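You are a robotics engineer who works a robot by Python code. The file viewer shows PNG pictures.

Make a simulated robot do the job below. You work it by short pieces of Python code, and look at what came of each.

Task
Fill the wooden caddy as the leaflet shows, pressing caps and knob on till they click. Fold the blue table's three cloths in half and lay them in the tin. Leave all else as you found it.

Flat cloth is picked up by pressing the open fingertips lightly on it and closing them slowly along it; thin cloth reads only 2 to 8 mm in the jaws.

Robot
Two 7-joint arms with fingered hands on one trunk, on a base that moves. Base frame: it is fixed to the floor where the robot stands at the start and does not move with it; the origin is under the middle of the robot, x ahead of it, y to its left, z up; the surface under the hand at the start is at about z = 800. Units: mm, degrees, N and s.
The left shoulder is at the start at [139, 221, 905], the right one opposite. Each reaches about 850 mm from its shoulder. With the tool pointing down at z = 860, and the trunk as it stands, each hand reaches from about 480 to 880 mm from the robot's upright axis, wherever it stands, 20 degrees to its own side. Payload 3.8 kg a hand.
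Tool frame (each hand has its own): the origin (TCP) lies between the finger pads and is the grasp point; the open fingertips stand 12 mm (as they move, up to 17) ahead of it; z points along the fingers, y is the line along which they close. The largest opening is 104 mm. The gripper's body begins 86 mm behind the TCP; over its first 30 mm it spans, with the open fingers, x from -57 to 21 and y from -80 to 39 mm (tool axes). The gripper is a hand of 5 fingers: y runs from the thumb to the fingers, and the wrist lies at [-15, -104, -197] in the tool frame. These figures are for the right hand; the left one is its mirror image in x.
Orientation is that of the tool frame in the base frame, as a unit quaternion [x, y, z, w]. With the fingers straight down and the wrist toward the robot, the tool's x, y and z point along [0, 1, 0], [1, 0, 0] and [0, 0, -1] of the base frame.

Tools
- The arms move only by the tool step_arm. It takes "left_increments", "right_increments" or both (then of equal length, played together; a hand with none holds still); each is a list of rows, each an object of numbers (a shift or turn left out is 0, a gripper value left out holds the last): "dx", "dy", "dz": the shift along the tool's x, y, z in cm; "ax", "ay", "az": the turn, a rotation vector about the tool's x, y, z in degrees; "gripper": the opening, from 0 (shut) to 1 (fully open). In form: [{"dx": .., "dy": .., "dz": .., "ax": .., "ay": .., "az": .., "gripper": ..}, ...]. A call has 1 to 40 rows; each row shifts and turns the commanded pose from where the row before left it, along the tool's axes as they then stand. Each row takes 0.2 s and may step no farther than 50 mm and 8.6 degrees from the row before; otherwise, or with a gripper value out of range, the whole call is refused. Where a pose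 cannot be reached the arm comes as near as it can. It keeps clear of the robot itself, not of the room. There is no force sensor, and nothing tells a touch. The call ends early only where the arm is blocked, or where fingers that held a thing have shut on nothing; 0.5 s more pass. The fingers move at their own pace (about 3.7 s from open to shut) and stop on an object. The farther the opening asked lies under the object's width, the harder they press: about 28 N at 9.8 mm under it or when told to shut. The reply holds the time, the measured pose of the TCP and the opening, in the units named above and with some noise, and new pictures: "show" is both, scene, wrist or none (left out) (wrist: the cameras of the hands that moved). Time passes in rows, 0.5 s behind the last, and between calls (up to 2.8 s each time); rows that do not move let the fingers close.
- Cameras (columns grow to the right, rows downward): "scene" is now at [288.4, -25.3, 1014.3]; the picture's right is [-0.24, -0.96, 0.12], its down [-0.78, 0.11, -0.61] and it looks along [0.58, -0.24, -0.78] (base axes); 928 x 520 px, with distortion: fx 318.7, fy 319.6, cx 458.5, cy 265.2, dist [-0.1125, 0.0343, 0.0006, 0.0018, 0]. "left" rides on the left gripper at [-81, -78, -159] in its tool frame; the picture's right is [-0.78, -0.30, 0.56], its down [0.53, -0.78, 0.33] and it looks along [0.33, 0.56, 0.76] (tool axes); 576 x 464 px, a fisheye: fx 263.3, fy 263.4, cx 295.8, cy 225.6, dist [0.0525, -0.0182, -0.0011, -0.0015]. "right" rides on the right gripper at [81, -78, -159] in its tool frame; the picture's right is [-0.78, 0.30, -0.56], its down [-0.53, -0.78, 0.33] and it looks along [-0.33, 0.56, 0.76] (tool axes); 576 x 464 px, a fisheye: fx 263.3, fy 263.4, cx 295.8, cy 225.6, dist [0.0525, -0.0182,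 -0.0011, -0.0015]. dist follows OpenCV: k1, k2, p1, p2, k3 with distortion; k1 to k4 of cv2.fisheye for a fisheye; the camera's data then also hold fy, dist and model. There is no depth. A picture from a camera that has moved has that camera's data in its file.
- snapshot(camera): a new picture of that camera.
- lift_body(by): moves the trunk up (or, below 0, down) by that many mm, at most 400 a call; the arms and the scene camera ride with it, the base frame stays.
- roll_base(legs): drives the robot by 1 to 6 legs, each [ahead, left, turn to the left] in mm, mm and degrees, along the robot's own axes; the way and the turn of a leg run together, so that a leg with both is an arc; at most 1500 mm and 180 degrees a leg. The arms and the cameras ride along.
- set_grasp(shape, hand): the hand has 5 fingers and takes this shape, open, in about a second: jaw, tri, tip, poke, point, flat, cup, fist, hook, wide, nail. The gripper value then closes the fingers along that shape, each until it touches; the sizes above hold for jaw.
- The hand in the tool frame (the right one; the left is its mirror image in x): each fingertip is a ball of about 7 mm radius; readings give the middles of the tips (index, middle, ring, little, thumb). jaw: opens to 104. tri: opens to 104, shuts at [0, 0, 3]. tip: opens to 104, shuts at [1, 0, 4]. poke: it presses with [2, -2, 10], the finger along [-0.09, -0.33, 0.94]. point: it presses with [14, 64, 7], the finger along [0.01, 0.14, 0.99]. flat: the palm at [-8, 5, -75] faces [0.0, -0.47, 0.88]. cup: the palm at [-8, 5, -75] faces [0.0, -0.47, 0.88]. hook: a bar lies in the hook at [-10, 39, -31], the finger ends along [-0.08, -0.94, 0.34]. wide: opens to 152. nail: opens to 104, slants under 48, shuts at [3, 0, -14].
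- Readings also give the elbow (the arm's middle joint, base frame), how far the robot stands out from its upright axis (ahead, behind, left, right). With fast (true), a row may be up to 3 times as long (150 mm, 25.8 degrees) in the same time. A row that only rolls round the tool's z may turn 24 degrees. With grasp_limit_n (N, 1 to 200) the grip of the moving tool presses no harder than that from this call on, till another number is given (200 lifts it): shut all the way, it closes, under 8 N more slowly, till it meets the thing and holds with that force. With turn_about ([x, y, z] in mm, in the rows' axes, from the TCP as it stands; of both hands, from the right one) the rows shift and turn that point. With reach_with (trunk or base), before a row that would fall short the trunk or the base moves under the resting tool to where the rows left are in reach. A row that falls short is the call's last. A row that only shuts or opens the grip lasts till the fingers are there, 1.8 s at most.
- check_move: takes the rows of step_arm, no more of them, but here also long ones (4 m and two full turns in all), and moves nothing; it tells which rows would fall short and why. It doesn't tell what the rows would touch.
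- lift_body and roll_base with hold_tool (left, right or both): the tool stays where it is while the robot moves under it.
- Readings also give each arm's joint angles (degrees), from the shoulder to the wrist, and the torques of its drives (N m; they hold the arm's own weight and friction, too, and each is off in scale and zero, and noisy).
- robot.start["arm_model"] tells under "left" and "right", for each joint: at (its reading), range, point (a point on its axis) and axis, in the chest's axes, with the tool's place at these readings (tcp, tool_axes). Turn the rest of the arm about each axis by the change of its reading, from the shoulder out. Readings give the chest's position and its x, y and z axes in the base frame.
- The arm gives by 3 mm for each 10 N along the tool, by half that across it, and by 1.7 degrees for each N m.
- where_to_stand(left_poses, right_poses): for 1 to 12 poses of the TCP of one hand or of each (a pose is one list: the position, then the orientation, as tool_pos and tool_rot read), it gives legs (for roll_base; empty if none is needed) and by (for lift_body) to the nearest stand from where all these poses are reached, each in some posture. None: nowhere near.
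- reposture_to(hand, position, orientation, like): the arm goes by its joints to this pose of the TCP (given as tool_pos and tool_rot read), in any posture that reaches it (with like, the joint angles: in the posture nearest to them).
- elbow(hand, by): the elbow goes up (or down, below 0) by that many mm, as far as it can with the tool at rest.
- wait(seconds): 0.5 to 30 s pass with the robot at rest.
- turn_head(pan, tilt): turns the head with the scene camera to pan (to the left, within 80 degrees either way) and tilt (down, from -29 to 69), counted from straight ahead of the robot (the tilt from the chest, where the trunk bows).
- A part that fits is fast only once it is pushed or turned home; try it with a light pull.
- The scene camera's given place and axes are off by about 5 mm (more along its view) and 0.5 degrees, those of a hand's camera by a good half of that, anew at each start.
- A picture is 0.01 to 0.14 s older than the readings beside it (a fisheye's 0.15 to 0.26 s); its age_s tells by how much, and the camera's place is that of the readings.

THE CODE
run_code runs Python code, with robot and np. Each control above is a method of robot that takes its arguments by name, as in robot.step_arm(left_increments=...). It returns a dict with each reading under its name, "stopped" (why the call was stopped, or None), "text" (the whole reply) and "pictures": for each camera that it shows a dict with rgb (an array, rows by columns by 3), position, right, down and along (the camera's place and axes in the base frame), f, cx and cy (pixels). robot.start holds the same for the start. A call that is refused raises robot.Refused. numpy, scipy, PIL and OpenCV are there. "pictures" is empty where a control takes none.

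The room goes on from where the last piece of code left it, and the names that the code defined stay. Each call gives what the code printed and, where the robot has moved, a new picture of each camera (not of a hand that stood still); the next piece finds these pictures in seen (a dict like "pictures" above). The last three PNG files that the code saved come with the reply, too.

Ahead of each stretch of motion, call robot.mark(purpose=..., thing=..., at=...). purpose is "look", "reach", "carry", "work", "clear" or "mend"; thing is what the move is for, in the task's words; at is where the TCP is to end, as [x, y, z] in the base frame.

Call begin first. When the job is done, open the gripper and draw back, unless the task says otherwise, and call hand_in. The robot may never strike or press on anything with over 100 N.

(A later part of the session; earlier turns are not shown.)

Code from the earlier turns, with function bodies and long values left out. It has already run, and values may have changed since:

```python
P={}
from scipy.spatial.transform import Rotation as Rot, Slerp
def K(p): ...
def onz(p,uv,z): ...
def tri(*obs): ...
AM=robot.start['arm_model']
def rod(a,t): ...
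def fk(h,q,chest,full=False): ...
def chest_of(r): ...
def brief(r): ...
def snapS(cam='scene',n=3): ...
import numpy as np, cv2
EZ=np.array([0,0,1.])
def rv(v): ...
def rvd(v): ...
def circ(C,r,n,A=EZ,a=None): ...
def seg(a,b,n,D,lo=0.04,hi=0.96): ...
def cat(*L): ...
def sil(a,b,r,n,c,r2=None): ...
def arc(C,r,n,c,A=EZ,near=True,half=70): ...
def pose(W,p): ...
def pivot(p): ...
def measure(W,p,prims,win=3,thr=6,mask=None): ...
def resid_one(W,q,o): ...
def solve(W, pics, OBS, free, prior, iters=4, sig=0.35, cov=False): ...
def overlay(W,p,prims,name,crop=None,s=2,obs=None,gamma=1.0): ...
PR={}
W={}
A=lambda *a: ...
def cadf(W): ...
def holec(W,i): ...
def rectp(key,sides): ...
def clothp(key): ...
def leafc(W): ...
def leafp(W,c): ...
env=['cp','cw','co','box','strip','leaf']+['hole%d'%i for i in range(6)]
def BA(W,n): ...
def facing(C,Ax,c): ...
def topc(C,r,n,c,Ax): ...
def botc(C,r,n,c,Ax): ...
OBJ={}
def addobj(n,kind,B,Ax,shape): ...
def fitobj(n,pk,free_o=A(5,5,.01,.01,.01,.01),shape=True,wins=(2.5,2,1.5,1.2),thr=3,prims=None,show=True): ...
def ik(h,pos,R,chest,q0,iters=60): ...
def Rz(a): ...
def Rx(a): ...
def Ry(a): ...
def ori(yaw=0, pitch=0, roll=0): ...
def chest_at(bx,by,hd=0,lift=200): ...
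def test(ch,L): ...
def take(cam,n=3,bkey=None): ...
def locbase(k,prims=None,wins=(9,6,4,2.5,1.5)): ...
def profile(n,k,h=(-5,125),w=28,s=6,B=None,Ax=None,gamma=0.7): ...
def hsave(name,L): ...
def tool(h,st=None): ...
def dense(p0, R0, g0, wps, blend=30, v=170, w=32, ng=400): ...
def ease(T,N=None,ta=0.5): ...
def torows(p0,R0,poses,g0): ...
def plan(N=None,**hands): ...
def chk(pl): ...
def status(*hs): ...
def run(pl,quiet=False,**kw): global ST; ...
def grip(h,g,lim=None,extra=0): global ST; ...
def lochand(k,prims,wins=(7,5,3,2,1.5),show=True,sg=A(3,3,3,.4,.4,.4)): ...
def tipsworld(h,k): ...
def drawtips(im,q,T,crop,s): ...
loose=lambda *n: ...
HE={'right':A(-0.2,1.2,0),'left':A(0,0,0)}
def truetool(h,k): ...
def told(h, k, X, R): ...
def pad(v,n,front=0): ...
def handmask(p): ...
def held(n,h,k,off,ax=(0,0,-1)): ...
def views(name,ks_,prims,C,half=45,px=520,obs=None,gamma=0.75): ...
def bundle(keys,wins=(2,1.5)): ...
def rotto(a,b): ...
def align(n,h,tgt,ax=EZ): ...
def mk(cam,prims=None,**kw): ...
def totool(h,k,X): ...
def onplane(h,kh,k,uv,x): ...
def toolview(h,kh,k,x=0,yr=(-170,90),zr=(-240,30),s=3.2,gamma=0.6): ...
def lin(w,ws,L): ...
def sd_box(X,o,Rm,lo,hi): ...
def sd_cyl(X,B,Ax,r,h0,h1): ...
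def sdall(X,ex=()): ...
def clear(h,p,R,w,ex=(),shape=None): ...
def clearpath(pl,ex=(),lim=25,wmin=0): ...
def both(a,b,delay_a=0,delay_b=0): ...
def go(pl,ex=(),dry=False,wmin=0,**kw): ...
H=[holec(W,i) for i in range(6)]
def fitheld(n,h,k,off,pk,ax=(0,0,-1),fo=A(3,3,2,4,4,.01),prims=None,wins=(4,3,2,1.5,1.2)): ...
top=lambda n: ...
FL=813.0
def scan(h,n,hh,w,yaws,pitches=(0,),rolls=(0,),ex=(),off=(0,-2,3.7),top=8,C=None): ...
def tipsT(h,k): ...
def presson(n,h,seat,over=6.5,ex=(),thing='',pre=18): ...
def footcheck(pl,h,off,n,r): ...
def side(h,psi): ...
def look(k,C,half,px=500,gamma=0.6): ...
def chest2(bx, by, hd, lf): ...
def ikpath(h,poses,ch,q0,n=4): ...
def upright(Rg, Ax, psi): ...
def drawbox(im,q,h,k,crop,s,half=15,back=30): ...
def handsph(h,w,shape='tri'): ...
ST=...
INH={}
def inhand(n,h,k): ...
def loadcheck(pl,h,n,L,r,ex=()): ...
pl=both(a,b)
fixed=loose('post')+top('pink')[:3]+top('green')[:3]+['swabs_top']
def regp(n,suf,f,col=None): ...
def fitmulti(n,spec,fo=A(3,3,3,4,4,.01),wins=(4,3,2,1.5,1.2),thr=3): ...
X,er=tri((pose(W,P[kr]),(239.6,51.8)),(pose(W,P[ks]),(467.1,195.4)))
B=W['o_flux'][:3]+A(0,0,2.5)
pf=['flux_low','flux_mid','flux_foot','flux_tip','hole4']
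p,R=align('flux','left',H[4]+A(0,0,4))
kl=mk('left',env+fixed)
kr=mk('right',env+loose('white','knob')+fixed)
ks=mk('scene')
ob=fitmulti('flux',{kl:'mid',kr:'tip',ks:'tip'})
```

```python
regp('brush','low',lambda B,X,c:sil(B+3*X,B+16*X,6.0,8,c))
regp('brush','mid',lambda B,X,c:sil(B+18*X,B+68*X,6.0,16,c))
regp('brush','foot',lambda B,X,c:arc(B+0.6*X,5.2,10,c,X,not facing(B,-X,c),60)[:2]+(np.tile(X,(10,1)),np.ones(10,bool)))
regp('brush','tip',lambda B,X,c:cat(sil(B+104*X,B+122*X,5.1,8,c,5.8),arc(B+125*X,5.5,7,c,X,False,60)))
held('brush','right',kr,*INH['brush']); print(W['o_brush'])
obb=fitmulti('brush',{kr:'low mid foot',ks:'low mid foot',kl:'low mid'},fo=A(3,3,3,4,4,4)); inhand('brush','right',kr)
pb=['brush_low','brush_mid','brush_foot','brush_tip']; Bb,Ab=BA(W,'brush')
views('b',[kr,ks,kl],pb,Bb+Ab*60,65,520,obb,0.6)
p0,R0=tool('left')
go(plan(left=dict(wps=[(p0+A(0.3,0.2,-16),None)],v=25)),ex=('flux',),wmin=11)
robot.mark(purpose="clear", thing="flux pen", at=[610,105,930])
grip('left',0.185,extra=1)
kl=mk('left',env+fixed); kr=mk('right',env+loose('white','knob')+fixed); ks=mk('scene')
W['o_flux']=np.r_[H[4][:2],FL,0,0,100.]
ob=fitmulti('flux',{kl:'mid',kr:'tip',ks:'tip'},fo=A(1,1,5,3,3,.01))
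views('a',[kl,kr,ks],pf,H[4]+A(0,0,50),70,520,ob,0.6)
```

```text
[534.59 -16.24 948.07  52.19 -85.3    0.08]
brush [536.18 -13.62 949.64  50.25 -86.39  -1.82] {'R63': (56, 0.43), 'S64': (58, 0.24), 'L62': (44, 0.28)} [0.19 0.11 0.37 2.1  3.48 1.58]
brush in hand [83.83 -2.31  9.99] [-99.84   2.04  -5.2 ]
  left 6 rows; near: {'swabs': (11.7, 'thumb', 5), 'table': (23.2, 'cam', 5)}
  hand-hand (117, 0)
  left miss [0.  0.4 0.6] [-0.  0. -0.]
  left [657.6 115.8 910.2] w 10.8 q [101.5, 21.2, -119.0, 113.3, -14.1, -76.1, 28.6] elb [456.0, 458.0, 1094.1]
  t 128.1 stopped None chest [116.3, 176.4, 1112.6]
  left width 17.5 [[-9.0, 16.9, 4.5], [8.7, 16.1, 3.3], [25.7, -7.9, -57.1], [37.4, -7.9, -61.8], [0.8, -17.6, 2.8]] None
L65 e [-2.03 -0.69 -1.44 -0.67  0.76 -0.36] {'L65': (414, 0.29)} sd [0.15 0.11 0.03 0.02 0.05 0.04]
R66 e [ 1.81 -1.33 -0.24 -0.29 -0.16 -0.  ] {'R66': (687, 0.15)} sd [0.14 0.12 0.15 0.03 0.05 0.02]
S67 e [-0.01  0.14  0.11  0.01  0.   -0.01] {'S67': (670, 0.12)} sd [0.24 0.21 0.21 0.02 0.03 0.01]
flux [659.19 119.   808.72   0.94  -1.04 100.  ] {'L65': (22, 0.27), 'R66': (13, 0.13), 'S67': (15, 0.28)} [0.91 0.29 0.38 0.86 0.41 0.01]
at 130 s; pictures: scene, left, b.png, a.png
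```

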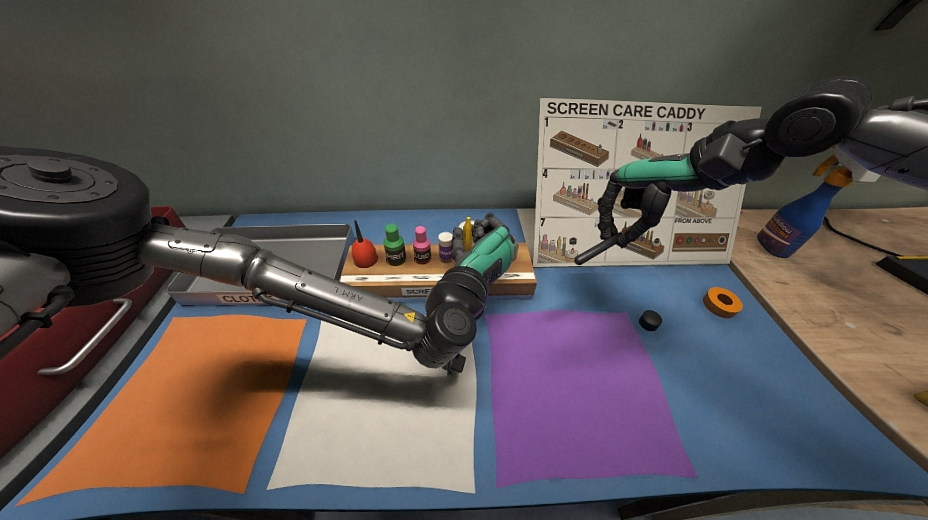

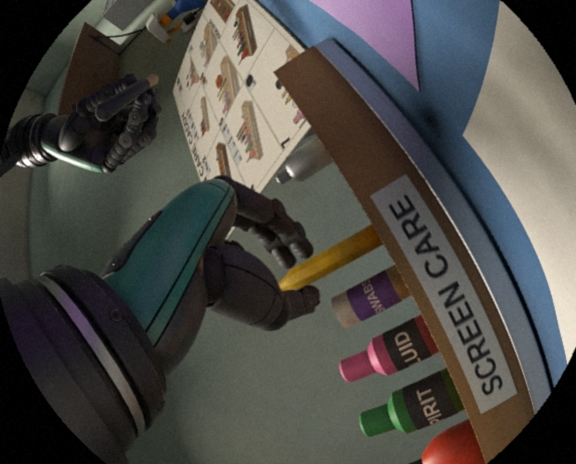

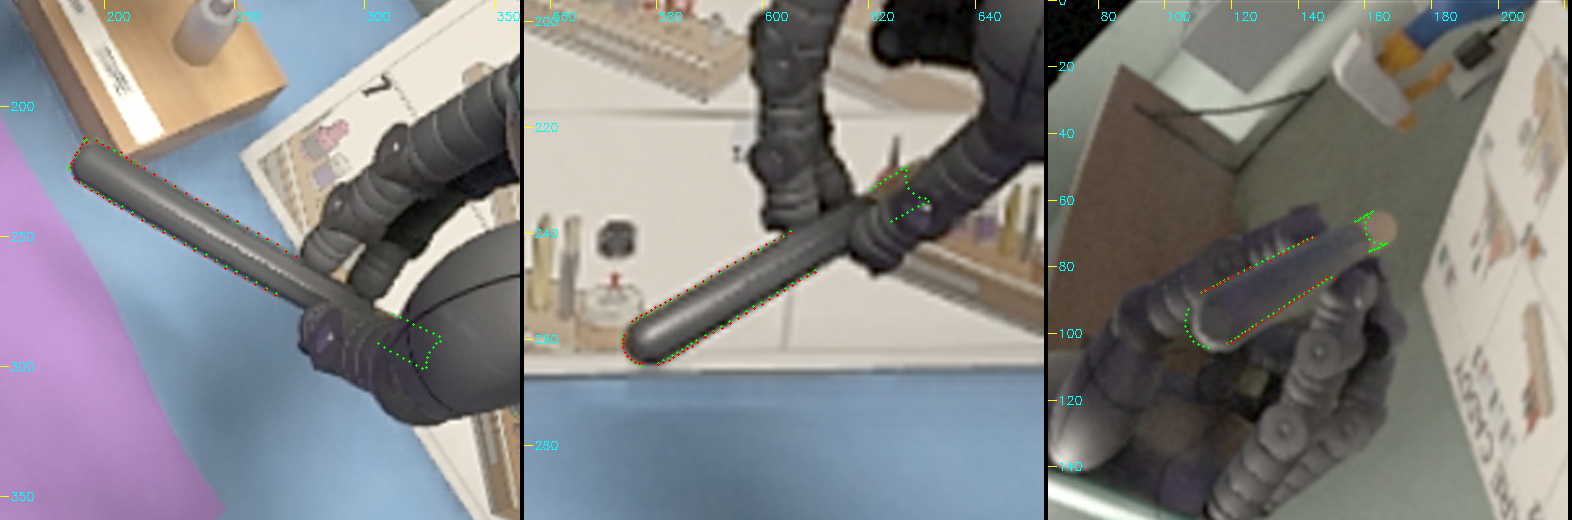

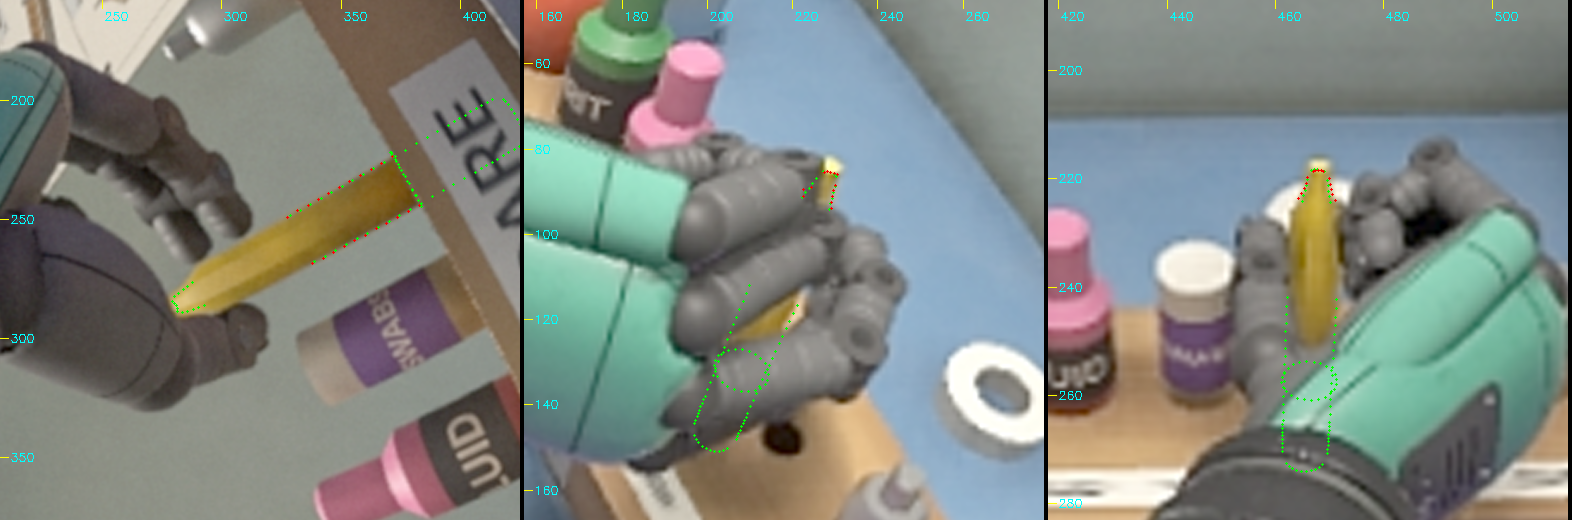

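```python
W['o_flux']=np.r_[H[4][:2],FL,0,0,100.]
p0,R0=tool('left'); p1,R1=tool('right'); zb=R0[:,2]*A(1,1,0); zb/=np.linalg.norm(zb)
Rw=ori(-32); Rm=Slerp([0,1],Rot.from_matrix([R0,Rw]))(0.75).as_matrix()
a=plan(left=dict(wps=[(p0-zb*28+A(0,0,6),None),(p0-zb*35+A(0,10,95),None),(A(735,200,1030),Rm,0.5),(A(797,195,955),Rw,0.62)],blend=[14,40,50],v=[55,130,170,130],w=36))
Ri=upright(R1,R1@INH['brush'][1],33); pi_=H[5]+A(0,0,16)-Ri@INH['brush'][0]-Ri@HE['right']-A(1.5,0,0)
b=plan(right=dict(wps=[(pi_+A(-25,-50,65),Slerp([0,1],Rot.from_matrix([R1,Ri]))(0.85).as_matrix()),(pi_+A(0,0,45),Ri),(pi_,Ri)],blend=[35,20],v=[150,100,60],w=30))
pl=both(a,b,0,10); loadcheck(pl,'right','brush',126,6)
print(go(pl,ex=('brush',),wmin=7,dry=True))
for o in ikpath('right',[x[:2] for x in pl['right'][1][9::3]],chest_of(ST),ST['right_joint angles'],1): print(o[0].round(),round(o[1]),o[3][3].round())
```

```text
load {'caddy': (9, 36), 'post': (27, 33), 'flux': (18, 36)}
  left 37 rows; near: {'table': (24.3, 'cam', 0), 'swabs': (10.9, 'thumb', 0), 'flux': (1.3, 'thumb', 0)}
  right 37 rows; near: {'flux': (15.7, 'index', 36)}
  hand-hand (118, 5)
True
[ 85.  76. -65. 117.  90. -63.   8.] 0 [ 220. -329. 1091.]
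[ 84.  77. -64. 120.  87. -57.   4.] 0 [ 214. -331. 1091.]
[ 80.  79. -63. 125.  83. -46.  -6.] 0 [ 201. -334. 1090.]
[ 77.  81. -63. 128.  81. -33. -20.] 0 [ 193. -335. 1089.]
[ 74.  81. -64. 128.  86. -22. -42.] 0 [ 191. -335. 1085.]
[ 65.  79. -58. 126. 113. -15. -85.] 0 [ 198. -332. 1070.]
[  40.   67.  -32.  121.  125.  -26. -119.] 0 [ 209. -314. 1005.]
[  34.   43.  -20.  111.  113.  -46. -136.] 0 [ 242. -245.  914.]
[  31.   29.  -15.  105.  106.  -57. -146.] 0 [ 247. -190.  872.]
[  28.   23.  -11.  103.  101.  -62. -148.] 0 [ 240. -164.  855.]
at 130 s; pictures: scene
```

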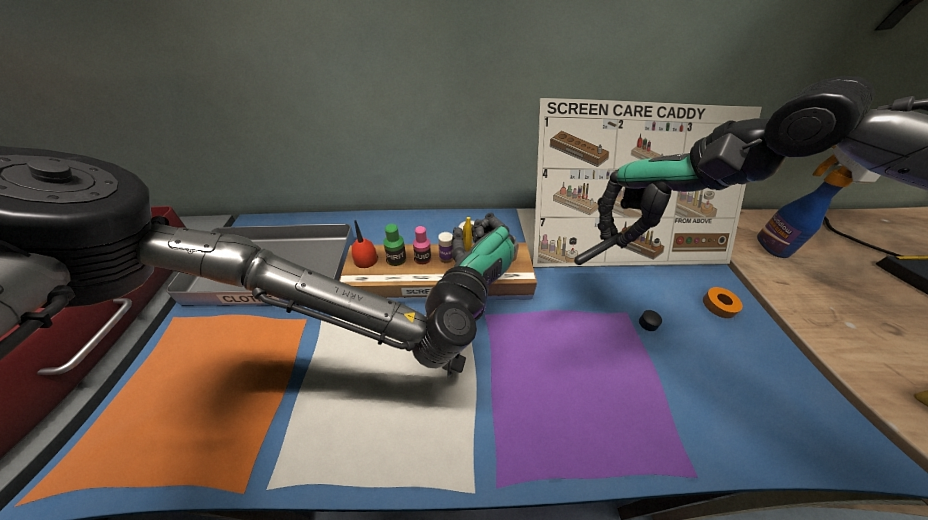

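```python
ch=chest_of(ST); q0=np.array(ST['right_joint angles'])
pa=pi_+A(-8,0,45)
qt,err,mg,pts=ik('right',pa,Ri,ch,[82,57,-88,99,-4,35,-16],40); print(qt.round(),err,mg,pts[3].round())
ps=[fk('right',q0+(qt-q0)*t,ch)+(0.06,) for t in np.linspace(0,1,21)]
for x in ps[::2]: print(x[0].round(),(x[0]+x[1]@INH['brush'][0]).round())
fake={'right':([{}]*21,ps)}; loadcheck(fake,'right','brush',126,6)
best={}
for p,R,g in ps:
    for k,(d,nm) in clear('right',p,R,7,('brush',)).items(): best[k]=min(best.get(k,(999,'')),(d,nm))
print({k:v for k,v in best.items() if v[0]<60})
for z in(0,-38):
    q,err,mg,pts=ik('right',pi_+A(0,0,z),Ri,ch,qt,40); print(q.round(),err,pts[3].round(),sorted(clear('right',pi_+A(0,0,z),Ri,15,('brush',)).items(),key=lambda t:t[1][0])[:4])
```

```text
[ 80.  63. -81. 108.  -4.  29.  -7.] 1.3614488250423e-13 35.675201588074415 [ 273. -304. 1054.]
[574. -85. 955.] [531. -12. 951.]
[617. -88. 957.] [574. -17. 941.]
[654. -88. 965.] [613. -20. 938.]
[683. -83. 978.] [645. -20. 938.]
[705. -72. 993.] [670. -15. 941.]
[ 717.  -54. 1007.] [687.  -5. 945.]
[ 720.  -31. 1017.] [695.  10. 948.]
[ 714.   -3. 1023.] [695.  28. 946.]
[ 698.   28. 1020.] [687.  49. 939.]
[ 675.   57. 1009.] [672.  69. 926.]
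[644.  84. 989.] [650.  86. 905.]
  load {'flux': (19, 20)}
{'leaflet': (44.2, 'middle'), 'flux': (47.1, 'index')}
[ 71.  60. -77. 103.  -6.  31. -12.] 1.5155919967923684e-13 [ 278. -294. 1026.] [('flux', (13.6, 'index')), ('post', (43.0, 'thumb')), ('table', (49.7, 'cam')), ('swabs', (54.9, 'index'))]
[ 66.  58. -76. 100.  -4.  33. -17.] 3.450423223755577e-13 [ 279. -287. 1009.] [('post', (5.7, 'thumb')), ('flux', (8.3, 'middle')), ('table', (11.7, 'cam')), ('swabs', (39.4, 'index'))]
at 130 s; pictures: none, as the robot has not moved
```

```python
robot.mark(purpose="clear", thing="flux pen", at=[797,195,955])
go(a)
robot.mark(purpose="carry", thing="brush", at=[655,88,912])
ST=robot.reposture_to(hand='right',position=pa.tolist(),orientation=Rot.from_matrix(Ri).as_quat().tolist(),like=qt.tolist()); status('right')
if not ST['stopped'] and ST['right_joint angles'][5]>10:
    go(plan(right=dict(wps=[(pi_+A(0,0,20),Ri),(pi_,Ri)],v=55,blend=10)),ex=('brush',),wmin=7)
print(ST['right_fingertips'])
fixed2=fixed+['flux_tip']
kl=mk('left',env+loose('white')+fixed2); kr=mk('right',env+fixed+['flux_mid']); ks=mk('scene')
held('brush','right',kr,*INH['brush']); print(W['o_brush'])
views('a',[kr,kl,ks],pb+['hole5'],H[5]+A(0,0,70),75,520,None,0.6)
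```

```text
left 22 rows; near: {'table': (24.3, 'cam', 0), 'swabs': (10.9, 'thumb', 0), 'flux': (1.3, 'thumb', 0)}
  hand-hand (119, 5)
  left miss [ 0.  -0.4 -0.2] [ 0.2   0.11 -0.  ]
  left [797.  194.6 954.8] w 65.8 q [99.6, 22.0, -78.4, 61.2, 76.4, -62.9, 11.4] elb [456.0, 459.2, 1104.1]
  t 134.7 stopped None chest [116.8, 176.4, 1112.0]
Traceback (most recent call last):
  File "code65", line 5, in <module>
    ST=robot.reposture_to(hand='right',position=pa.tolist(),orientation=Rot.from_matrix(Ri).as_quat().tolist(),like=qt.tolist()); status('right')
Refused: it found no way there; nothing moved
at 135 s; pictures: scene, left
```

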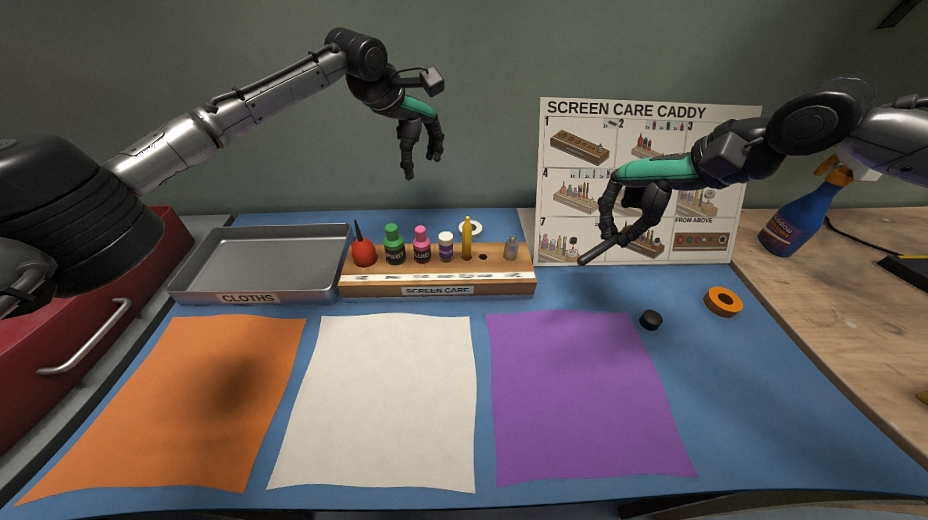

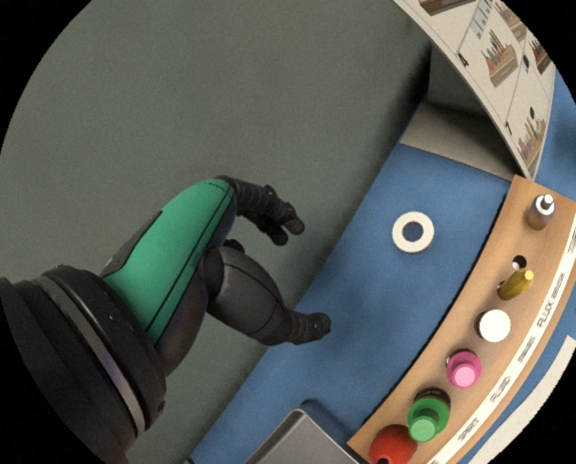

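```python
def track(h,poses,ch,q0,wt=np.ones(7)):
    q=np.array(q0,float); rg=np.array(AM[h]['range']); out=[]
    for p,R in poses:
        for it in range(12):
            pp,Rt,pts,ax=fk(h,q,ch,True); e=np.r_[p-pp,200*Rot.from_matrix(R@Rt.T).as_rotvec()]
            J=np.r_[np.cross(ax,pp-pts).T,200*ax.T]*wt
            q=np.clip(q+np.degrees(wt*(J.T@np.linalg.solve(J@J.T+100*np.eye(6),e))),rg[:,0],rg[:,1])
        out.append((q.copy(),np.linalg.norm(e),pts[3]))
    return out
p1,R1=tool('right'); Rv=upright(R1,R1@INH['brush'][1],-12)
b=plan(right=dict(wps=[(A(635,-45,1005),Rv),(pi_+A(-8,-8,52),Ri),(pi_,Ri)],blend=[40,22],v=[150,120,55],w=32))
a=plan(left=dict(wps=[((803,168,945),ori(-34))]))
pl=both(a,b); loadcheck(pl,'right','brush',126,6)
print(go(pl,ex=('brush',),wmin=7,dry=True))
for wt in(np.ones(7),A(.4,.4,.4,.6,1,1,1)):
    for q,e,el in track('right',[x[:2] for x in pl['right'][1]],ch,q0,wt)[::3]: print(q.round(),round(e),el.round())
    print()
```

```text
load {'caddy': (9, 29), 'post': (18, 21), 'flux': (18, 29)}
  left 30 rows; near: {}
  right 30 rows; near: {'flux': (15.7, 'index', 29)}
  hand-hand (133, 23)
True
[ 86.  76. -66. 117.  89. -63.   9.] 0 [ 220. -329. 1092.]
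[ 86.  77. -67. 124.  77. -58.   6.] 0 [ 214. -331. 1094.]
[ 85.  79. -68. 131.  61. -52.   4.] 0 [ 206. -333. 1093.]
[ 82.  80. -70. 136.  41. -44.   3.] 0 [ 198. -334. 1090.]
[ 77.  81. -72. 138.  17. -36.   5.] 0 [ 191. -335. 1085.]
[ 70.  81. -73. 137. -14. -29.  12.] 0 [ 188. -335. 1076.]
[ 64.  79. -67. 130. -38. -10.  28.] 0 [ 195. -332. 1065.]
[ 41.  63. -36. 119. -49.  20.  30.] 0 [ 218. -305.  990.]
[ 44.  52. -37. 107. -46.  39.  23.] 0 [ 253. -274.  957.]
[ 42.  49. -38. 104. -46.  39.  19.] 0 [ 253. -264.  943.]

[ 86.  76. -66. 117.  89. -63.   9.] 0 [ 220. -329. 1092.]
[ 86.  77. -66. 124.  77. -58.   6.] 0 [ 214. -331. 1093.]
[ 85.  79. -68. 131.  61. -52.   4.] 0 [ 206. -333. 1093.]
[ 82.  80. -70. 136.  41. -44.   3.] 0 [ 198. -334. 1090.]
[ 78.  82. -73. 138.  17. -36.   5.] 0 [ 191. -335. 1086.]
[ 74.  82. -77. 137. -14. -29.  13.] 0 [ 189. -335. 1079.]
[ 72.  80. -75. 130. -43. -11.  34.] 0 [ 197. -333. 1073.]
[  84.   73.  -86.  119. -164.  -15.  156.] 2 [ 234. -323. 1074.]
[  97.   63. -102.  107. -164.  -31.  158.] 7 [ 280. -305. 1088.]
[  94.   61. -103.  104. -162.  -32.  151.] 0 [ 291. -297. 1079.]
at 135 s; pictures: scene
```

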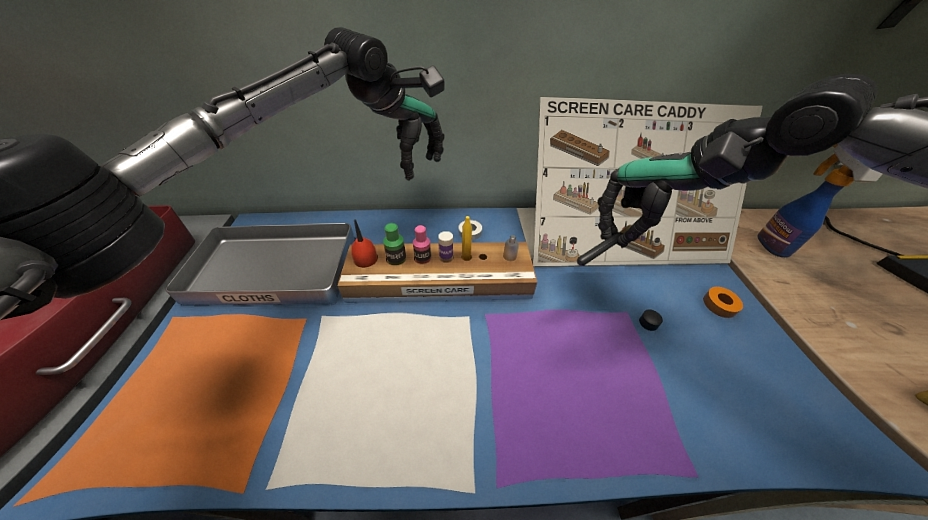

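```python
def pitchdown(R,a):
    d=R@A(0,.6,.8); ax=np.cross(EZ,d); return rod(ax,np.radians(a))@R
for a_ in(0,4,7,10,13):
    Rv=pitchdown(upright(R1,R1@INH['brush'][1],-8),a_); Rv2=pitchdown(upright(R1,R1@INH['brush'][1],22),a_)
    b=plan(right=dict(wps=[(A(632,-45,1000),Rv),(pi_+A(-14,-28,55),Rv2),(pi_+A(0,0,35),Ri),(pi_,Ri)],blend=[40,18,15],v=[150,120,90,55],w=32))
    print(a_,len(b['right'][0]))
    for wt in(np.ones(7),A(.4,.4,.4,.6,1,1,1)):
        o=track('right',[x[:2] for x in b['right'][1]],ch,q0,wt); print('   ',[(int(q[4]),int(q[5])) for q,e,el in o[11:25:2]],o[-1][0].round(),o[-1][2].round())
```

```text
0 29
    [(29, -34), (11, -28), (-10, -23), (-35, -17), (-56, 0), (-56, 19), (-52, 36)] [ 39.  46. -34. 103. -51.  42.  20.] [ 250. -252.  927.]
    [(29, -34), (11, -28), (-11, -23), (-37, -18), (-84, -5), (-163, -12), (-164, -26)] [  92.   60. -102.  103. -162.  -32.  151.] [ 293. -295. 1072.]
4 28
    [(34, -34), (17, -28), (-2, -21), (-12, -10), (-8, 3), (-9, 17), (-6, 30)] [ 72.  60. -77. 103.  -5.  31. -12.] [ 278. -294. 1028.]
    [(34, -34), (17, -28), (-3, -21), (-14, -10), (-13, 3), (-13, 17), (-5, 30)] [ 74.  60. -80. 103.  -3.  31. -14.] [ 280. -295. 1032.]
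7 28
    [(39, -36), (25, -29), (8, -21), (11, -10), (30, 3), (27, 18), (29, 33)] [ 104.   58. -117.  103.   31.   35.  -39.] [ 304. -291. 1101.]
    [(39, -36), (25, -28), (8, -21), (11, -10), (50, 3), (29, 18), (34, 34)] [ 110.   56. -124.  103.   38.   37.  -44.] [ 310. -286. 1117.]
10 28
    [(43, -37), (32, -30), (18, -22), (35, -11), (68, 10), (55, 27), (54, 42)] [ 123.   48. -142.  103.   55.   44.  -54.] [ 328. -266. 1161.]
    [(43, -37), (32, -30), (18, -22), (37, -11), (111, -10), (149, -19), (161, -31)] [  53.   55.  -53.  103.  150.  -34. -172.] [ 263. -281.  978.]
13 29
    [(49, -39), (40, -33), (31, -25), (42, -16), (94, -10), (131, -19), (152, -28)] [  51.   54.  -51.  103.  148.  -35. -172.] [ 261. -279.  972.]
    [(49, -39), (40, -33), (31, -25), (43, -17), (92, -14), (128, -20), (160, -27)] [  52.   55.  -53.  103.  150.  -34. -172.] [ 263. -281.  978.]
at 135 s; pictures: none, as the robot has not moved
```

```python
a_=6.0
Rv=pitchdown(upright(R1,R1@INH['brush'][1],-8),a_); Rv2=pitchdown(upright(R1,R1@INH['brush'][1],22),a_)
b=plan(right=dict(wps=[(A(632,-45,1000),Rv),(pi_+A(-14,-28,55),Rv2),(pi_+A(0,0,35),Ri),(pi_,Ri)],blend=[40,18,15],v=[150,120,90,55],w=32))
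pl=both(a,b); loadcheck(pl,'right','brush',126,6)
ext=pl['right'][0]+torows(pi_,Ri,[(pi_+A(0,0,-z),Ri,None) for z in(20,40)]+[(pi_+A(-25,-16,-30),Ri,None),(pi_+A(-30,-20,20),Ri,None)],0)
t=robot.check_move(right_increments=ext)['text']; print(t[:300])
if 'every row is in reach' in t: go(pl,ex=('brush',),wmin=7)
print(ST['right_fingertips'])
fixed2=fixed+['flux_tip']
kl=mk('left',env+loose('white')+fixed2); kr=mk('right',env+fixed+['flux_mid']); ks=mk('scene')
held('brush','right',kr,*INH['brush']); print(W['o_brush'])
views('a',[kr,kl,ks],pb+['hole5'],H[5]+A(0,0,70),75,520,None,0.6)
```

```text
load {'caddy': (9, 27), 'post': (18, 21), 'flux': (18, 27)}
every row is in reach
right fingertips at the last pose, as now bent (base frame): [[619.0, 74.0, 954.0], [620.0, 75.0, 972.0], [570.0, 25.0, 993.0], [567.0, 21.0, 1005.0], [631.0, 56.0, 964.0]]
  left 28 rows; near: {}
  right 28 rows; near: {'flux': (15.7, 'index', 27)}
  hand-hand (134, 22)
  left miss [0.3 0.6 0.4] [0.2  0.11 0.05]
  right miss [-1.09  0.84  1.07] [ 0.18 -0.14  0.15]
  left [803.3 168.6 945.4] w 65.8 q [98.8, 16.5, -78.0, 54.8, 76.6, -61.6, 8.3] elb [461.0, 431.0, 1101.0]
  right [651.4  84.6 945.3] w 4.2 q [92.4, 60.0, -102.5, 103.6, 18.6, 32.4, -30.0] elb [293.1, -295.1, 1074.0]
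  t 140.7 stopped None chest [116.2, 176.5, 1113.0]
[[9.3, 9.6, 4.4], [-7.6, 10.0, 3.6], [-25.0, -4.6, -66.4], [-37.3, -6.7, -71.4], [0.7, -11.8, 2.0]]
L68 e [ 0.52 -1.64  1.5  -0.6  -0.11 -0.15] {'L68': (464, 0.36)} sd [0.14 0.21 0.19 0.09 0.07 0.03]
R69 e [ 6.39 -0.75 -0.55 -0.09 -0.57 -0.23] {'R69': (551, 0.14)} sd [0.1  0.1  0.05 0.02 0.04 0.03]
S70 e [-0.07  0.11  0.13  0.02  0.01 -0.01] {'S70': (732, 0.1)} sd [0.23 0.2  0.2  0.02 0.03 0.01]
[663.2   89.39 861.73  -1.25  -0.16  99.99]
at 141 s; pictures: scene, right, left, a.png
```

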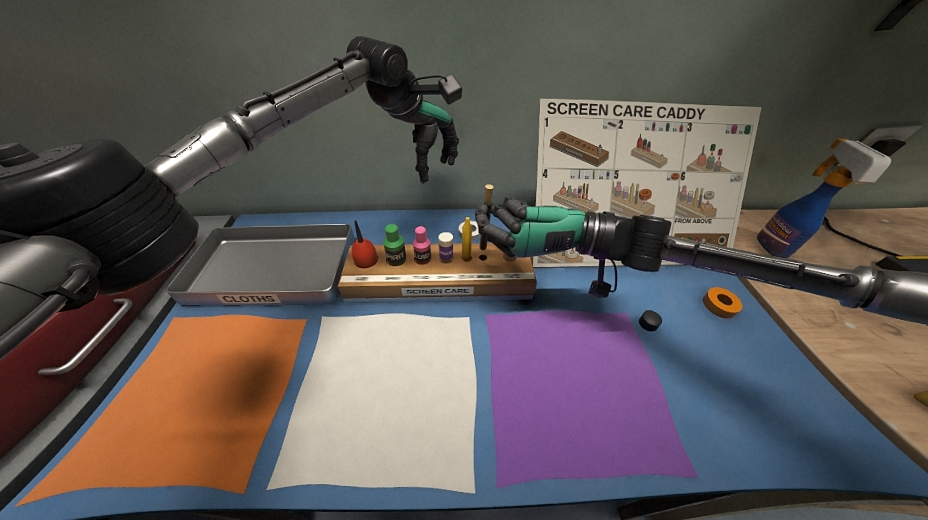

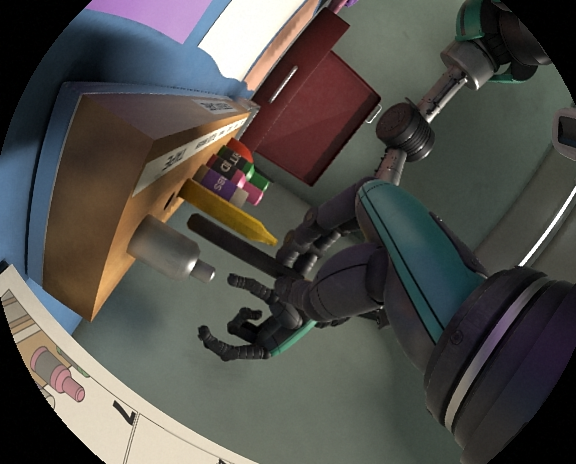

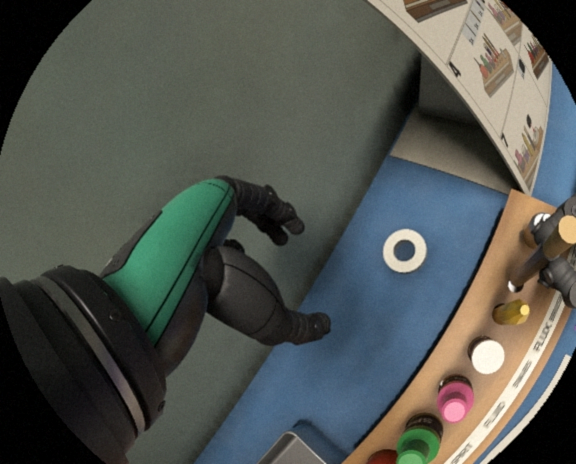

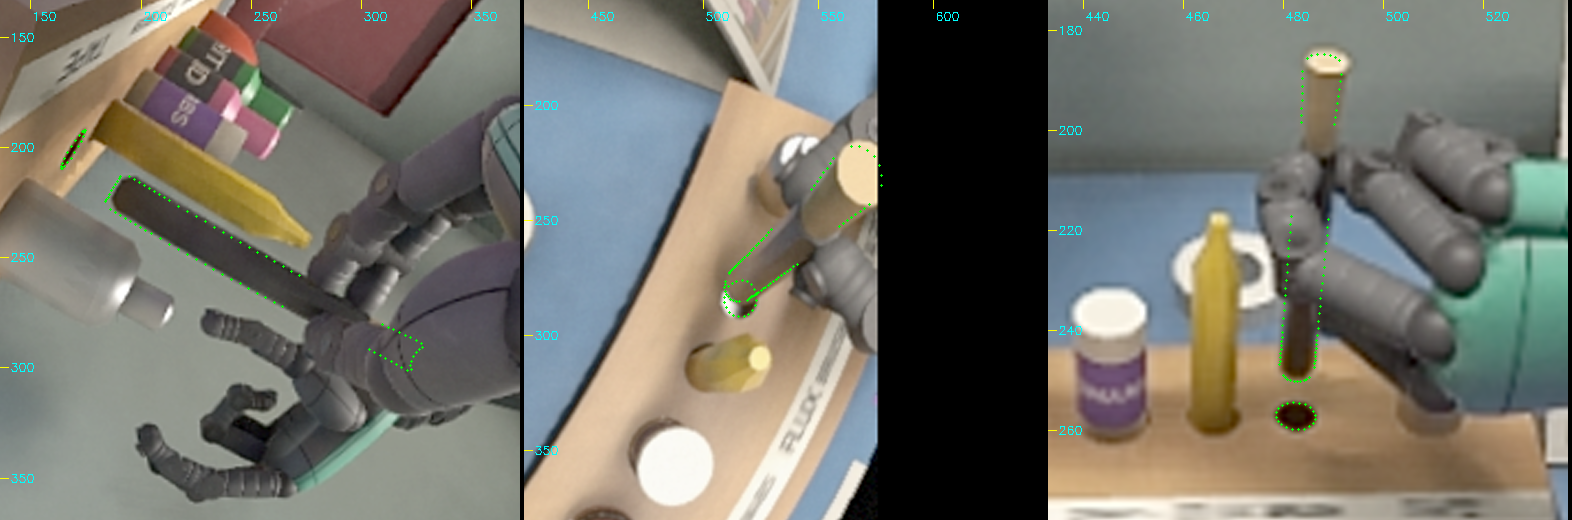

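```python
regp('brush','low2',lambda B,X,c:sil(B+3*X,B+30*X,5.8,12,c))
regp('brush','low',lambda B,X,c:sil(B+3*X,B+16*X,5.8,8,c)); regp('brush','mid',lambda B,X,c:sil(B+18*X,B+68*X,5.8,16,c))
regp('brush','tip',lambda B,X,c:cat(sil(B+104*X,B+122*X,5.3,8,c,6.0),arc(B+125*X,6.0,7,c,X,False,60)))
ob=fitmulti('brush',{kr:'low mid foot',kl:'low2 foot',ks:'low2 foot tip'},wins=(2.5,2,1.5,1.2)); print(W['o_brush'][:3]-H[5]); inhand('brush','right',kr)
views('a',[kr,kl,ks],pb+['hole5'],H[5]+A(0,0,18),24,520,ob,0.6)
```

```text
brush [662.26  90.09 862.85  -1.1   -1.68  99.99] {'R69': (57, 0.67), 'L68': (21, 0.76), 'S70': (56, 0.14)} [0.12 0.12 0.11 0.34 0.2  0.01]
[ 3.91  0.92 17.7 ]
brush in hand [82.75 -1.2   9.53] [-99.82   0.69  -5.89]
at 141 s; pictures: a.png
```

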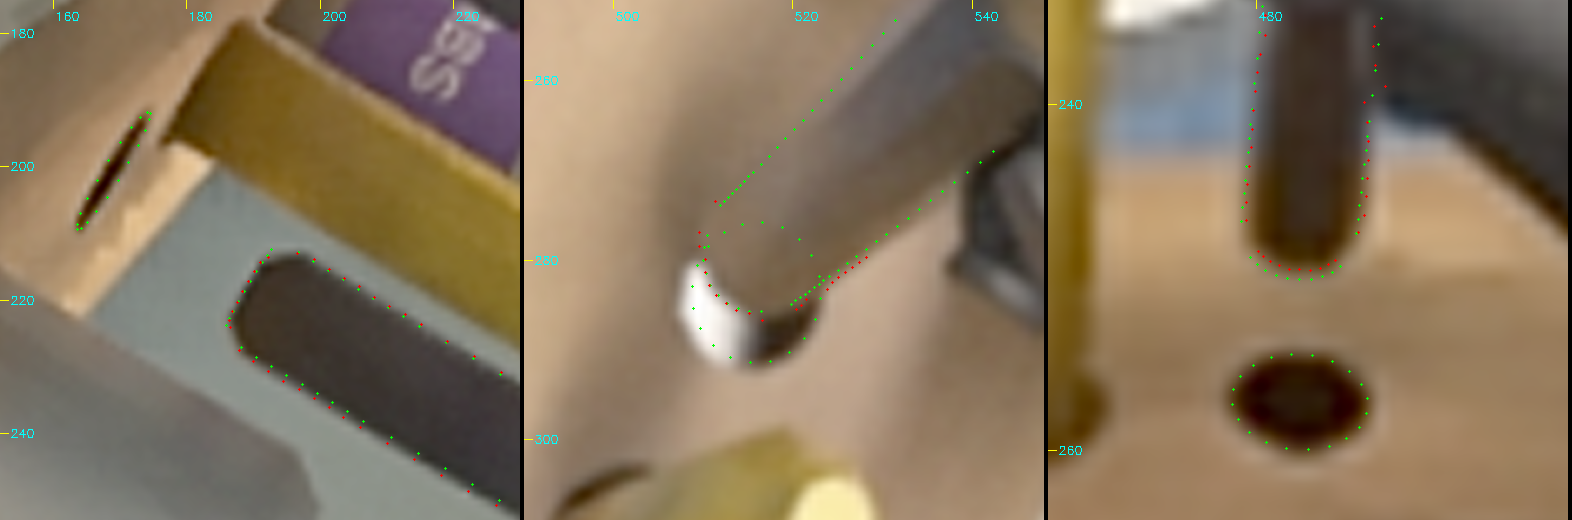

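```python
W['o_brush'][0]-=0.25
p,R=align('brush','right',H[5]+A(0,0,4))
e=W[P[kr]['ekey']][:3]+R@HE['right']; print(sorted(clear('right',p+e+A(0,0,-22),R,15,('brush',)).items(),key=lambda t:t[1][0])[:4])
go(plan(right=dict(wps=[(p+A(0,0,3),R),(p+A(0,0,-10),R)],blend=2,v=[16,16])),ex=('brush',),wmin=6)
kr=mk('right',env+fixed+['flux_mid']); ks=mk('scene')
held('brush','right',kr,*INH['brush']); print(W['o_brush'][:3]-H[5])
ob=fitmulti('brush',{kr:'mid',ks:'tip'},fo=A(1,1,3,2,2,.01),wins=(2.5,2,1.5)); print(W['o_brush'][:3]-H[5])
views('a',[kr,ks],pb+['hole5'],H[5]+A(0,0,55),72,700,ob,0.6)
```

```text
[('flux', (5.3, 'middle')), ('post', (10.0, 'thumb')), ('table', (19.0, 'cam')), ('swabs', (36.3, 'index'))]
  right 10 rows; near: {'flux': (12.0, 'index', 8), 'post': (22.8, 'thumb', 9)}
  hand-hand (140, 0)
  right miss [-0.35  0.13 -0.39] [ 0.    0.02 -0.03]
  right [648.3  85.2 921.4] w 4.9 q [89.8, 59.2, -102.5, 102.6, 18.1, 32.4, -31.7] elb [295.0, -293.0, 1066.1]
  t 142.8 stopped None chest [116.2, 176.5, 1113.0]
R71 e [ 6.6  -0.55  1.04 -0.12 -0.61 -0.22] {'R71': (568, 0.27)} sd [0.09 0.1  0.04 0.02 0.04 0.03]
S72 e [-0.01  0.08  0.11  0.01  0.01  0.  ] {'S72': (723, 0.11)} sd [0.23 0.2  0.2  0.02 0.03 0.01]
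[ 0.15  0.3  -4.74]
brush [658.71  89.5  838.49   0.23  -0.33 100.  ] {'R71': (31, 0.07), 'S72': (23, 0.21)} [0.49 0.75 0.49 0.61 0.69 0.01]
[ 0.36  0.33 -6.66]
at 143 s; pictures: scene, right, a.png
```

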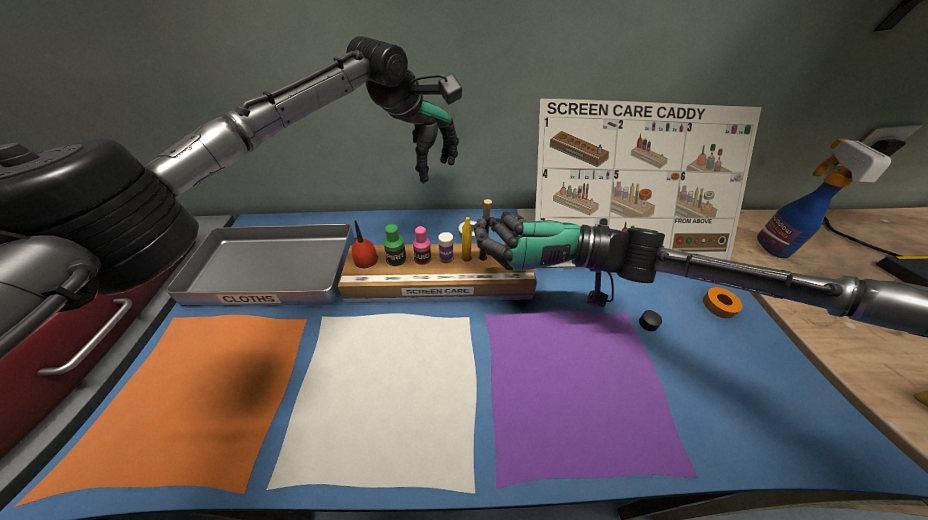

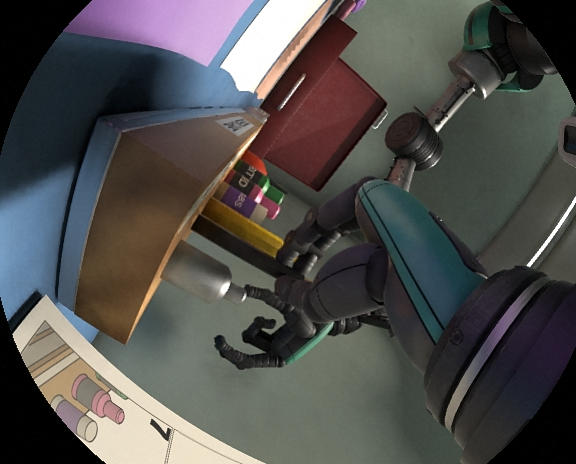

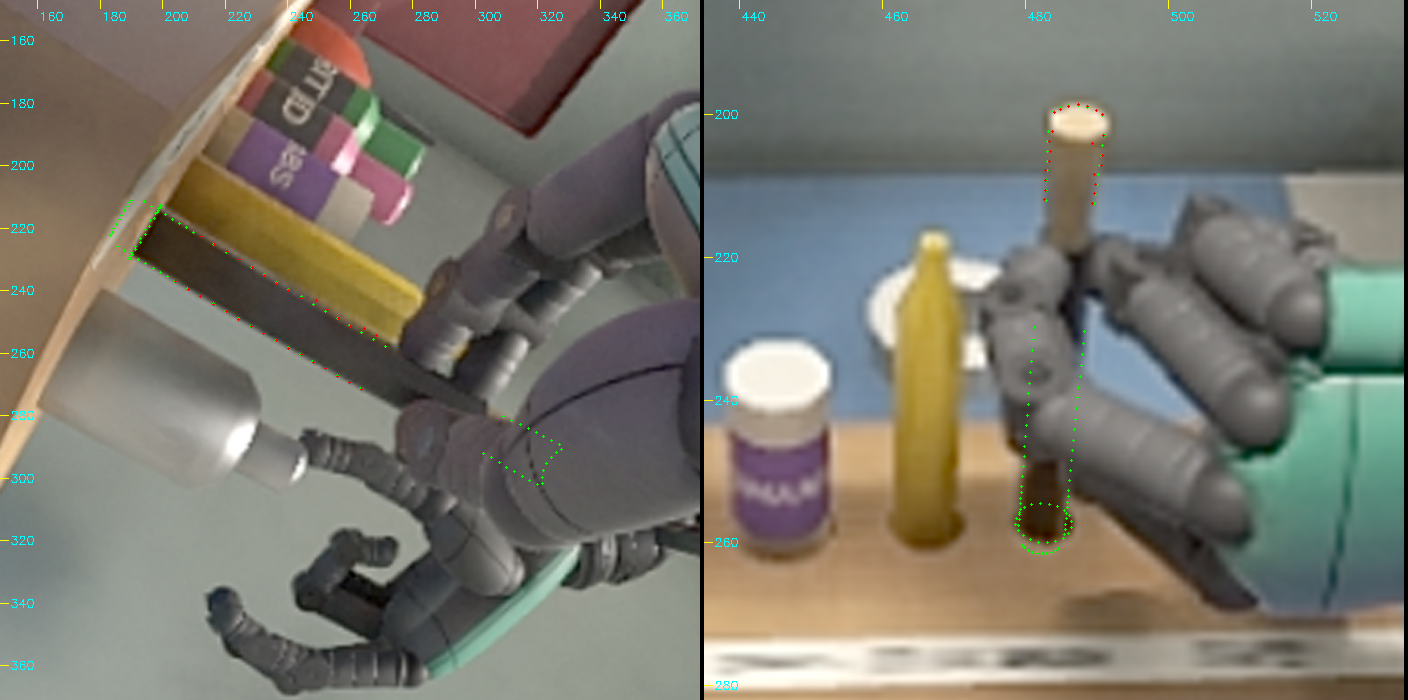

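```python
p0,R0=tool('right')
go(plan(right=dict(wps=[(p0+A(0,0,-13),None)],v=25)),ex=('brush',),wmin=6)
robot.mark(purpose="clear", thing="brush", at=[625,70,925])
grip('right',0.135,extra=1)
ks=mk('scene'); kl=mk('left',env+loose('white')+fixed2)
W['o_brush']=np.r_[H[5][:2],FL,0,0,100.]
ob=fitmulti('brush',{kl:'tip',ks:'tip'},fo=A(1,1,4,3,3,.01),wins=(2.5,2,1.5))
views('a',[kl,ks],pb+['hole5'],H[5]+A(0,0,55),72,600,ob,0.6)
W['o_brush']=np.r_[H[5][:2],FL,0,0,100.]
for n,hh,h,w in(('orange',10,'right',72),('white',8,'left',62)):
    print(n); scan(h,n,hh,w,range(-40,21,10),top=7,off=(0,-1.5,3.7))
Bpo=BA(W,'post')[0]
for h,w,hh,ys in(('right',62,10,range(-20,31,10)),('left',54,26,range(-40,41,10))):
    print('on post',h); scan(h,'post',0,w,ys,top=9,off=(0,-1.5,3.7),C=Bpo+A(0,0,hh))
```

```text
right 6 rows; near: {'post': (10.7, 'thumb', 5), 'flux': (11.2, 'middle', 5), 'table': (17.0, 'cam', 5)}
  hand-hand (146, 0)
  right miss [ 0.6 -0.1 -0.5] [-0. -0. -0.]
  right [648.9  85.1 907.9] w 4.5 q [87.7, 58.5, -102.0, 101.2, 18.4, 33.1, -33.4] elb [295.8, -291.1, 1059.1]
  t 144.4 stopped None chest [116.3, 176.5, 1113.0]
  right width 14.3 [[8.0, 14.0, 4.0], [-8.0, 15.2, 3.9], [-25.7, -7.1, -55.9], [-36.5, -8.8, -63.5], [-0.3, -15.2, 2.8]] None
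S73 e [-0.07  0.09  0.06  0.01  0.   -0.01] {'S73': (713, 0.11)} sd [0.23 0.2  0.2  0.02 0.03 0.01]
L74 e [ 0.48 -1.56  1.46 -0.63 -0.12 -0.13] {'L74': (455, 0.36)} sd [0.14 0.21 0.2  0.09 0.07 0.03]
brush [658.48  89.12 813.51  -0.07   0.8  100.  ] {'L74': (22, 0.14), 'S73': (23, 0.19)} [0.87 0.88 0.37 0.74 0.76 0.01]
orange
(45.7, 20, 0, 0, 0, 15, [('bench', (45.7, 'little')), ('leaflet', (46.5, 'middle')), ('knob', (126.7, 'index'))])
(44.6, 10, 0, 0, 0, 49, [('bench', (44.6, 'little')), ('leaflet', (45.5, 'middle')), ('knob', (134.8, 'index'))])
(41.9, 0, 0, 0, 0, 45, [('bench', (41.9, 'little')), ('leaflet', (45.9, 'middle')), ('knob', (133.8, 'thumb'))])
(40.2, -10, 0, 0, 0, 15, [('bench', (40.2, 'little')), ('leaflet', (47.5, 'index')), ('knob', (126.2, 'thumb'))])
(39.4, -20, 0, 0, 289, 0, [('bench', (39.4, 'little')), ('leaflet', (47.9, 'index')), ('knob', (118.5, 'thumb'))])
(33.5, -30, 0, 0, 315, 0, [('bench', (33.5, 'middle')), ('leaflet', (49.8, 'index')), ('knob', (111.0, 'thumb'))])
(27.1, -40, 0, 0, 313, 0, [('bench', (27.1, 'middle')), ('leaflet', (53.0, 'index')), ('knob', (103.9, 'thumb'))])
white
(31.1, -20, 0, 0, 0, 29, [('flux', (31.1, 'wrist')), ('caddy', (33.4, 'thumb')), ('brush', (36.2, 'cam'))])
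(27.3, -30, 0, 0, 0, 30, [('brush', (27.3, 'cam')), ('caddy', (36.0, 'thumb')), ('flux', (41.0, 'wrist'))])
(24.5, -40, 0, 0, 0, 29, [('brush', (24.5, 'cam')), ('flux', (35.9, 'cam')), ('caddy', (39.8, 'thumb'))])
(24.0, -10, 0, 0, 0, 27, [('flux', (24.0, 'wrist')), ('brush', (29.2, 'wrist')), ('caddy', (32.0, 'thumb'))])
(20.7, 0, 0, 0, 0, 24, [('brush', (20.7, 'wrist')), ('flux', (20.8, 'wrist')), ('caddy', (31.6, 'thumb'))])
(16.0, 10, 0, 0, 0, 20, [('brush', (16.0, 'wrist')), ('flux', (22.2, 'wrist')), ('caddy', (32.6, 'thumb'))])
(15.9, 20, 0, 0, 0, 14, [('brush', (15.9, 'wrist')), ('leaflet', (16.3, 'cam')), ('flux', (27.6, 'wrist'))])
on post right
(3.2, 0, 0, 0, 0, 21, [('caddy', (3.2, 'middle')), ('brush', (24.5, 'palm')), ('leaflet', (34.0, 'ring'))])
(3.2, 10, 0, 0, 0, 31, [('caddy', (3.2, 'index')), ('brush', (22.1, 'palm')), ('leaflet', (32.7, 'little'))])
(3.2, 20, 0, 0, 0, 40, [('caddy', (3.2, 'middle')), ('brush', (18.6, 'palm')), ('leaflet', (30.2, 'little'))])
(3.0, -20, 0, 0, 0, 15, [('caddy', (3.0, 'middle')), ('brush', (19.2, 'thumb')), ('leaflet', (21.6, 'middle'))])
(3.0, -10, 0, 0, 0, 17, [('caddy', (3.0, 'middle')), ('brush', (23.9, 'thumb')), ('leaflet', (28.9, 'middle'))])
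(3.0, 30, 0, 0, 0, 42, [('caddy', (3.0, 'middle')), ('brush', (14.1, 'palm')), ('leaflet', (30.5, 'little'))])
on post left
(10.4, -40, 0, 0, 0, 38, [('brush', (10.4, 'little')), ('caddy', (19.0, 'middle')), ('leaflet', (26.4, 'index'))])
(4.6, -30, 0, 0, 0, 36, [('brush', (4.6, 'little')), ('caddy', (19.0, 'middle')), ('leaflet', (26.3, 'index'))])
(0.1, -20, 0, 0, 0, 34, [('brush', (0.1, 'little')), ('caddy', (19.0, 'middle')), ('flux', (26.0, 'little'))])
(-4.1, -10, 0, 0, 0, 31, [('brush', (-4.1, 'little')), ('caddy', (19.0, 'middle')), ('flux', (23.5, 'little'))])
(-5.0, 40, 0, 0, 0, 12, [('brush', (-5.0, 'ring')), ('caddy', (19.0, 'middle')), ('flux', (20.8, 'little'))])
(-5.8, 0, 0, 0, 0, 28, [('brush', (-5.8, 'little')), ('caddy', (19.0, 'middle')), ('flux', (21.9, 'little'))])
(-7.7, 30, 0, 0, 0, 16, [('brush', (-7.7, 'little')), ('flux', (16.8, 'little')), ('caddy', (19.0, 'middle'))])
(-7.9, 10, 0, 0, 0, 25, [('brush', (-7.9, 'little')), ('flux', (18.3, 'little')), ('caddy', (19.0, 'middle'))])
(-11.7, 20, 0, 0, 0, 21, [('brush', (-11.7, 'little')), ('flux', (15.9, 'little')), ('caddy', (19.0, 'middle'))])
at 146 s; pictures: scene, right, a.png
```

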